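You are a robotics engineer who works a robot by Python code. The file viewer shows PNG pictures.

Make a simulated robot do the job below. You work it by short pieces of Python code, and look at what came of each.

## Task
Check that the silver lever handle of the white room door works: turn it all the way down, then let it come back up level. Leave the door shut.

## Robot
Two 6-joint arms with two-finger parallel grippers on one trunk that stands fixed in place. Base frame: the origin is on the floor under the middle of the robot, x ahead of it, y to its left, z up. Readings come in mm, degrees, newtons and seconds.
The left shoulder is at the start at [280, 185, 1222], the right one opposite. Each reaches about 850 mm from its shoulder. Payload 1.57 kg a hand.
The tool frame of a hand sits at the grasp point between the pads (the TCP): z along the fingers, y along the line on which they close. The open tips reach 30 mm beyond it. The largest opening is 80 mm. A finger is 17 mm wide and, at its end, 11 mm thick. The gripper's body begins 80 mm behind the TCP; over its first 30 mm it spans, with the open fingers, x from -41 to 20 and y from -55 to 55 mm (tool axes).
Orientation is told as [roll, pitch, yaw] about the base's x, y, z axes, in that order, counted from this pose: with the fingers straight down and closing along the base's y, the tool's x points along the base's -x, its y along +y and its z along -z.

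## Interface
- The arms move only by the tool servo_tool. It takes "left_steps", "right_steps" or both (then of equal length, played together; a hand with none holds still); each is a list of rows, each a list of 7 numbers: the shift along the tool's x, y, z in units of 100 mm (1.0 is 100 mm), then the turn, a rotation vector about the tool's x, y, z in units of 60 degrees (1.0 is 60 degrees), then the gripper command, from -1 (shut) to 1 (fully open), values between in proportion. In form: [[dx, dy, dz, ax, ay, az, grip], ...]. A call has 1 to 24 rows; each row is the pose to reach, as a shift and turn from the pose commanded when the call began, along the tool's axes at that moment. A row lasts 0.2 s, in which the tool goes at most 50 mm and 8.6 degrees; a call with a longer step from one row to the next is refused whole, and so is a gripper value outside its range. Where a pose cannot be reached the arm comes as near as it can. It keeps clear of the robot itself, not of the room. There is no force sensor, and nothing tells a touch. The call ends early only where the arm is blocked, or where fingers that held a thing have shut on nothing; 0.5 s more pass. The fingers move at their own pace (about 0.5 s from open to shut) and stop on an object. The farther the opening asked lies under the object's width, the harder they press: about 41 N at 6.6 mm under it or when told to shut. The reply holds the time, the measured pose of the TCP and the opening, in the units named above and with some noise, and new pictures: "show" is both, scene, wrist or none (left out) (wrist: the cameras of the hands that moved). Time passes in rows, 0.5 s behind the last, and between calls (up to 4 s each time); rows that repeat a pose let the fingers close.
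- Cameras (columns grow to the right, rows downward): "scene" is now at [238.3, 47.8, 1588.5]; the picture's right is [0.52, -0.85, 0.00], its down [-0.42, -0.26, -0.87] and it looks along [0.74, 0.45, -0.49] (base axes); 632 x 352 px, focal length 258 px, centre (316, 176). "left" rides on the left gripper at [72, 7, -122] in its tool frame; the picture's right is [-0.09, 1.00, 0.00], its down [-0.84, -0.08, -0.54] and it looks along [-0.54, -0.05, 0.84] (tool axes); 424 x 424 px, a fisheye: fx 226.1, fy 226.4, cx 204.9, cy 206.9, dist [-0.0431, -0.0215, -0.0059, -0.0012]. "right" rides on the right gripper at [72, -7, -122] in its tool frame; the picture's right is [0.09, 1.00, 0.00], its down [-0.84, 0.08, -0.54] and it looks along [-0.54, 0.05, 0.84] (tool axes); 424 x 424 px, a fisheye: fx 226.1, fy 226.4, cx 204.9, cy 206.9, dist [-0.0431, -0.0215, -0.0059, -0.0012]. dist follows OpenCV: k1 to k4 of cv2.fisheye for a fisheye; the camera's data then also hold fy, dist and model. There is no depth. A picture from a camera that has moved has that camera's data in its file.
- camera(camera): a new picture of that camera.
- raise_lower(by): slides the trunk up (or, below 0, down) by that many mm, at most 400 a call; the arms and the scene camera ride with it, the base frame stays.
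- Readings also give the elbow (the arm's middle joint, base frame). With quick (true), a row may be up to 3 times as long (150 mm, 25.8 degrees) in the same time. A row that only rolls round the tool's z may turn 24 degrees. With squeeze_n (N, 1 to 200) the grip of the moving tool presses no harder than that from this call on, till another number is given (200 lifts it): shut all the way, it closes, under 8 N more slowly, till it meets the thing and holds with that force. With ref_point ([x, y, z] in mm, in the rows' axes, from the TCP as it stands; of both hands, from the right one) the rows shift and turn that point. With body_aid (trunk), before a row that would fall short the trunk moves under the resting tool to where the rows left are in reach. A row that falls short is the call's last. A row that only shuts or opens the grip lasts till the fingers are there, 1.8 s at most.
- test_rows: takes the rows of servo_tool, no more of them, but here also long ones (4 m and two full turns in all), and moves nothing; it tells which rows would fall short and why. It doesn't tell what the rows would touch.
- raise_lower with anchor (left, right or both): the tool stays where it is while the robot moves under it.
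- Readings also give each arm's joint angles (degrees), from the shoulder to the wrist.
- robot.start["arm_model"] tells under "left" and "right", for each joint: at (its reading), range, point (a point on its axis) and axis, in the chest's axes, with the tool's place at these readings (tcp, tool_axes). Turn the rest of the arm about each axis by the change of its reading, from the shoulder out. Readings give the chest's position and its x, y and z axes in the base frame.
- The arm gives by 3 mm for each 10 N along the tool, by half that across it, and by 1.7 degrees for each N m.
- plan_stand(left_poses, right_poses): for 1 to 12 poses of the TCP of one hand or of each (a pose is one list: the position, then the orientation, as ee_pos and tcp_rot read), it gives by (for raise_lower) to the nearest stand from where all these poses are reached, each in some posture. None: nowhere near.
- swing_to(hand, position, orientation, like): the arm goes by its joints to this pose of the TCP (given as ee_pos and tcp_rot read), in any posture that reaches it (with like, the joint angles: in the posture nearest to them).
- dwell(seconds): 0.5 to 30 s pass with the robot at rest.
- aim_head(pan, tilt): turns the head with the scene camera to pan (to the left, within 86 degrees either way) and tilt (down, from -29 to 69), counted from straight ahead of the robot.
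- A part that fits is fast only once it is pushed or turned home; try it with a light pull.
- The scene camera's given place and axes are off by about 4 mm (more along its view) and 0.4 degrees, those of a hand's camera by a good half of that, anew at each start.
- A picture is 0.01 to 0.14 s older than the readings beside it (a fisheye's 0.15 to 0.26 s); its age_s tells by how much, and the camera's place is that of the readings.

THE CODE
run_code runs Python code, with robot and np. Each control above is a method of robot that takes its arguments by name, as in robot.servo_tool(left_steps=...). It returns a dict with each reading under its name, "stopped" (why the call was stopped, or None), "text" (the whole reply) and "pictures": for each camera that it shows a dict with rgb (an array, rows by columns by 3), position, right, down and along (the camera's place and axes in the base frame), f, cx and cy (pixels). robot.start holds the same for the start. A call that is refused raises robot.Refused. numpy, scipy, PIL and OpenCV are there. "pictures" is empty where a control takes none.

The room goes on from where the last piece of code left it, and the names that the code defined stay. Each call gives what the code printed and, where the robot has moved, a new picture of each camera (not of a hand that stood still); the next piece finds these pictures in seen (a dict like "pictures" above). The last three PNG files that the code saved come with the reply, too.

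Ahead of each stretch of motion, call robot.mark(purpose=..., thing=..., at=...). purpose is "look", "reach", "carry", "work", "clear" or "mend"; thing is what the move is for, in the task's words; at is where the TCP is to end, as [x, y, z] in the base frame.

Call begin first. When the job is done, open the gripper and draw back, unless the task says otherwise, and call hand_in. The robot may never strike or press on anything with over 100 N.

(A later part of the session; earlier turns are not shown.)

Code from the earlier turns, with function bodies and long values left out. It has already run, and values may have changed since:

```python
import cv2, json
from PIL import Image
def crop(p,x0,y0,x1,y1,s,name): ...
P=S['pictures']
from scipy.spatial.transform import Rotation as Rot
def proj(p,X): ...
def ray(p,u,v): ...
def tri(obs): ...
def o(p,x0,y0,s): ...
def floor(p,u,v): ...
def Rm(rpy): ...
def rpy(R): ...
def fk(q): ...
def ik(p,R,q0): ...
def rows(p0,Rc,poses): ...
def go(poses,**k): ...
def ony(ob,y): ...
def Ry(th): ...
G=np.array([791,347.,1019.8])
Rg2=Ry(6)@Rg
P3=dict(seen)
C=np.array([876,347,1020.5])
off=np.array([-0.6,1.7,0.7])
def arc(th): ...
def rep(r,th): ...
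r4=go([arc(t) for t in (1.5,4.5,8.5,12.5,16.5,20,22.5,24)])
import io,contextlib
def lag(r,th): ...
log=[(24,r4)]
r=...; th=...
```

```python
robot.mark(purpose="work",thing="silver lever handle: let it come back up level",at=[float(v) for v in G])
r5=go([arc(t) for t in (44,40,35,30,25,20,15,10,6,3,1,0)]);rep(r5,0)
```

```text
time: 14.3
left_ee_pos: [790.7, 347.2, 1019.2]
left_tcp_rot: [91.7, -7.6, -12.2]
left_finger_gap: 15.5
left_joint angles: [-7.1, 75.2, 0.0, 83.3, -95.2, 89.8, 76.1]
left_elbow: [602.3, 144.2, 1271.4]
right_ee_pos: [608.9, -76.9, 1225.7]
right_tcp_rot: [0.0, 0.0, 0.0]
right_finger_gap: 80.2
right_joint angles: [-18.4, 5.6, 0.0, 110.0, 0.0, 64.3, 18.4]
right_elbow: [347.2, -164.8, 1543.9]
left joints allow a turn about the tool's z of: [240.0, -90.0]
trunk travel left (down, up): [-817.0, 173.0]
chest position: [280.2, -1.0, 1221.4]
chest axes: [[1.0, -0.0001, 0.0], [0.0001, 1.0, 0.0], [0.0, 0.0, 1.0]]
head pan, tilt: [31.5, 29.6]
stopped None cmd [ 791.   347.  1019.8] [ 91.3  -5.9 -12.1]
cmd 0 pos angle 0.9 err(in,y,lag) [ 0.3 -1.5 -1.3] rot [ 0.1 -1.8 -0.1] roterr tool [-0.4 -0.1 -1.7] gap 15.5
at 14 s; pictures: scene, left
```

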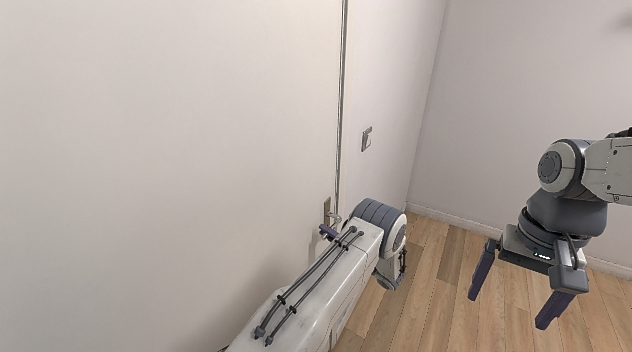

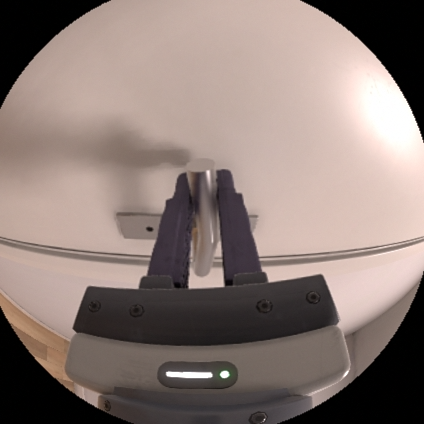

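```python
P5=dict(seen)
def pair(pa,pb,x0,y0,x1,y1,s,name,ax=1):
    ims=[cv2.resize(p['rgb'][y0:y1,x0:x1],None,fx=s,fy=s,interpolation=cv2.INTER_CUBIC) for p in (pa,pb)]
    Image.fromarray(np.concatenate(ims,ax)).save(name)
pair(P3['left'],P5['left'],60,150,360,290,4,'a.png',0)
pair(P3['scene'],P5['scene'],310,120,370,250,8,'b.png')
```

```text
at 14 s; pictures: a.png, b.png
```

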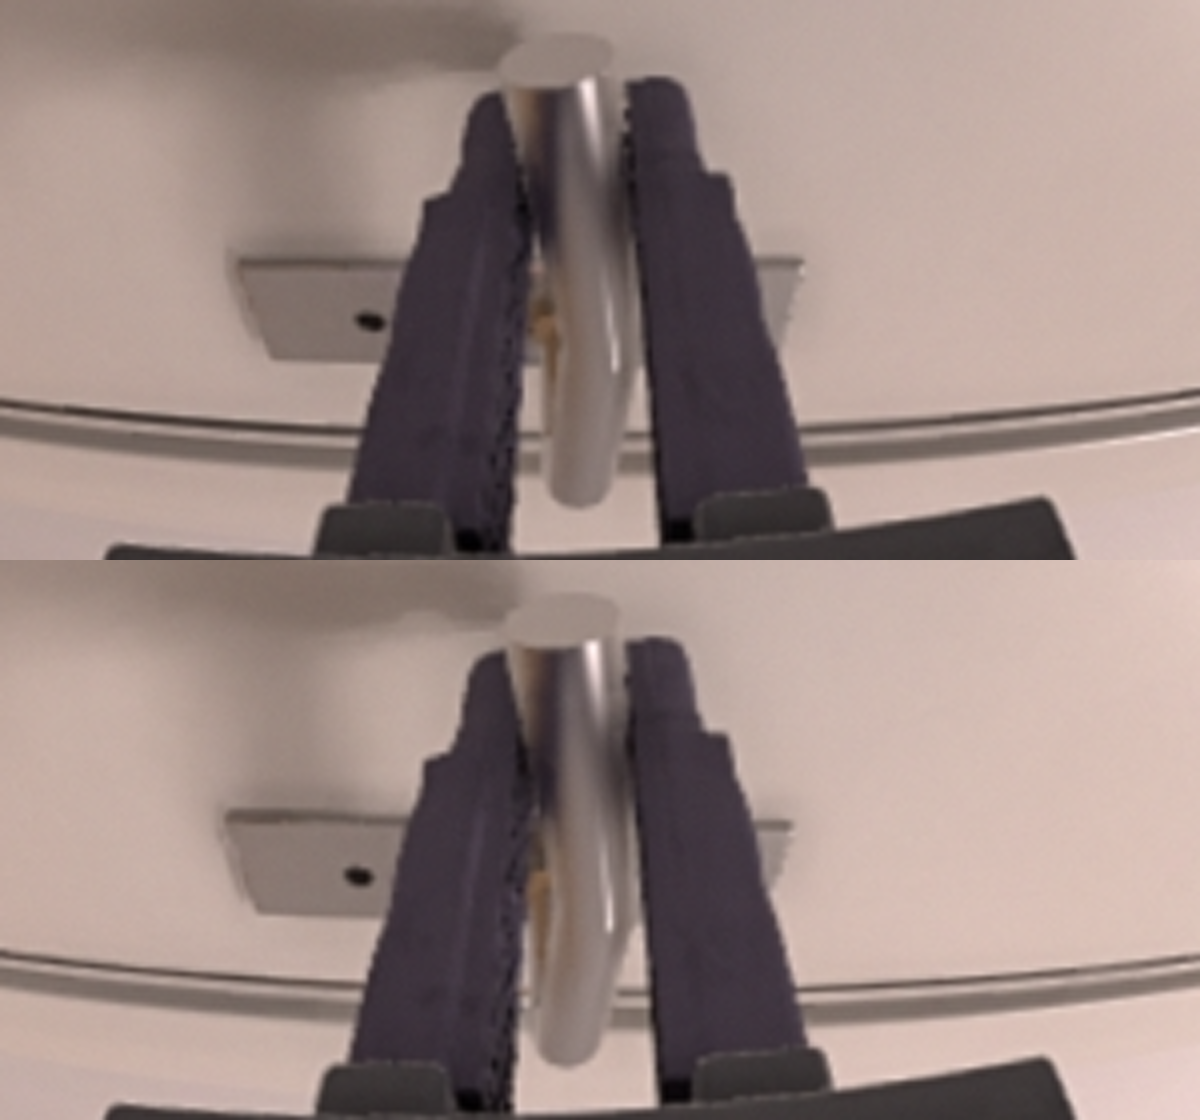

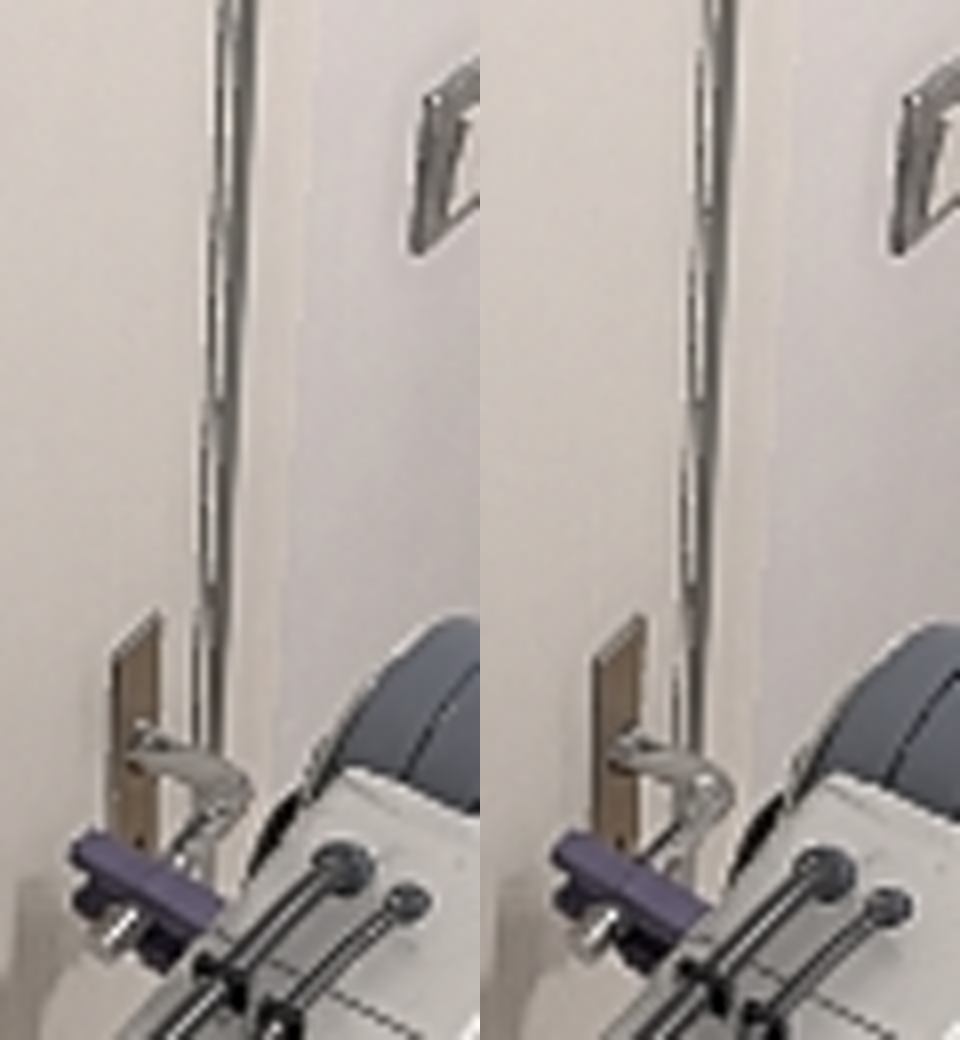

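```python
G1=G+[0,2,0];end=G-110*Rg2[:,2]
poses=[(G1,Rg2,-1),(G1,Rg2,-0.5),(G1,Rg2,0.3),(G1,Rg2,1)]
for i in range(1,8):
    t=i/7;s=t*t*(3-2*t);poses.append((G1+(end-G1)*s,Rg2,1))
robot.mark(purpose="clear",thing="silver lever handle of the white room door",at=[float(v) for v in end])
r6=go(poses)
```

```text
time: 17.6
left_ee_pos: [767.2, 239.0, 1017.2]
left_tcp_rot: [91.5, -6.0, -12.1]
left_finger_gap: 79.4
left_joint angles: [-20.6, 75.8, 0.0, 81.8, -82.7, 94.6, 73.8]
left_elbow: [587.8, 68.7, 1267.8]
right_ee_pos: [609.0, -77.0, 1225.7]
right_tcp_rot: [0.0, 0.0, 0.0]
right_finger_gap: 80.2
right_joint angles: [-18.4, 5.6, 0.0, 110.0, 0.0, 64.3, 18.4]
right_elbow: [346.3, -163.1, 1544.2]
left joints allow a turn about the tool's z of: [240.0, -90.0]
trunk travel left (down, up): [-817.0, 173.0]
chest position: [280.3, -1.0, 1221.5]
chest axes: [[1.0, 0.0001, -0.0001], [-0.0001, 1.0, 0.0], [0.0001, 0.0, 1.0]]
head pan, tilt: [31.5, 29.6]
stopped None cmd [ 768.3  239.4 1017.4] [ 91.3  -5.9 -12.1]
at 18 s; pictures: scene, left
```

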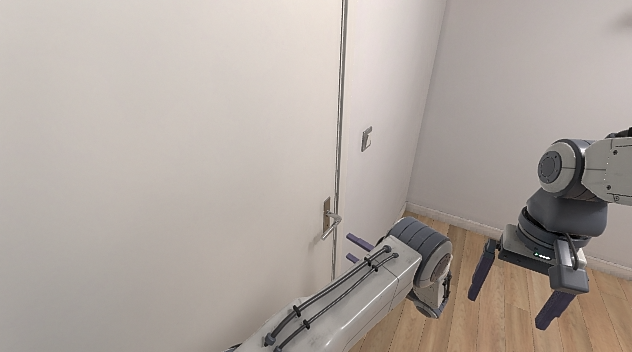

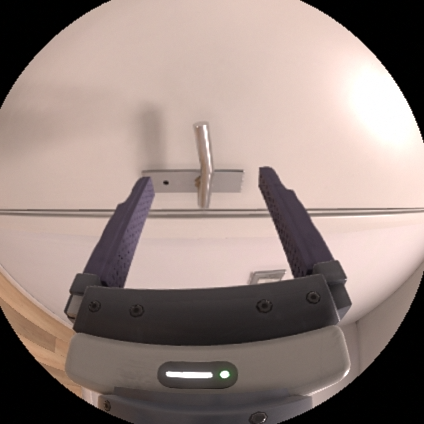

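```python
pair(P['scene'],seen['scene'],310,150,360,250,10,'b.png')
print(ony((seen['left'],201,125),349.6))
```

```text
[ 767.   349.6 1016.5]
at 18 s; pictures: b.png
```

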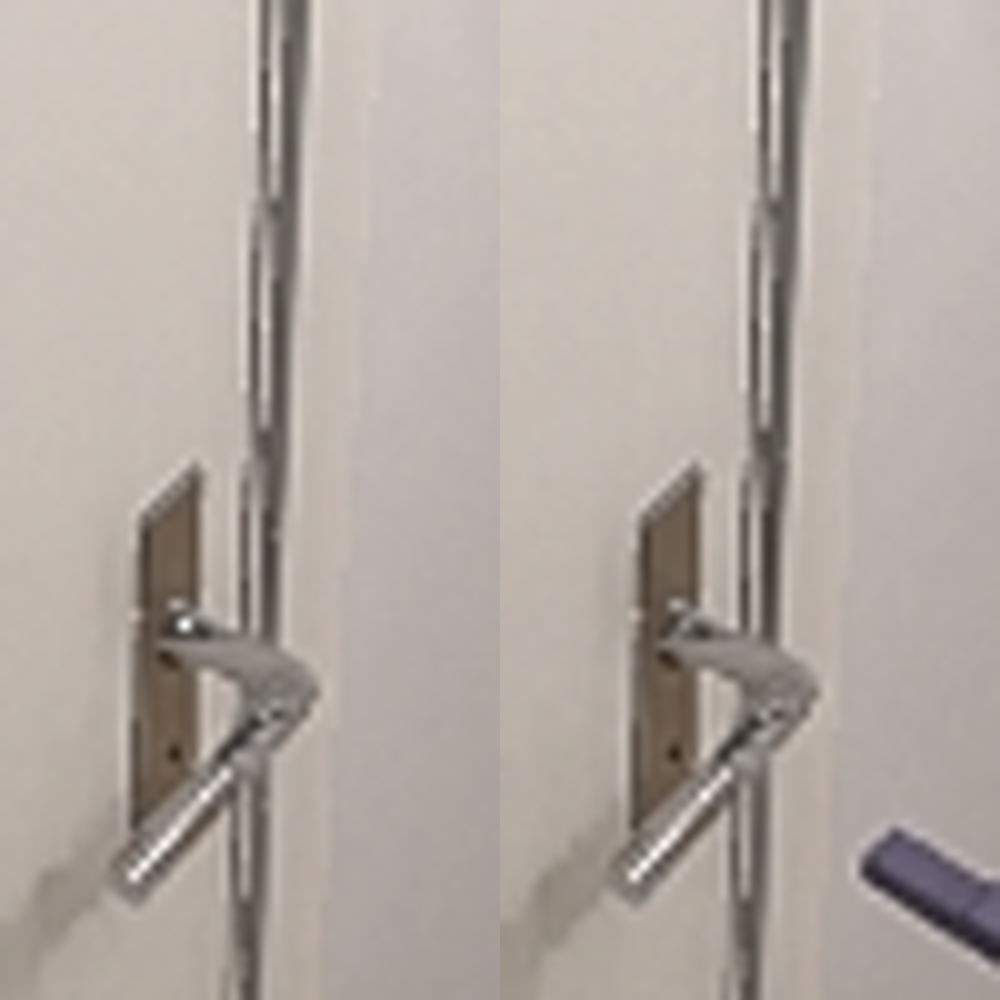

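Request:
hand_in()

```text
Handed in.
```

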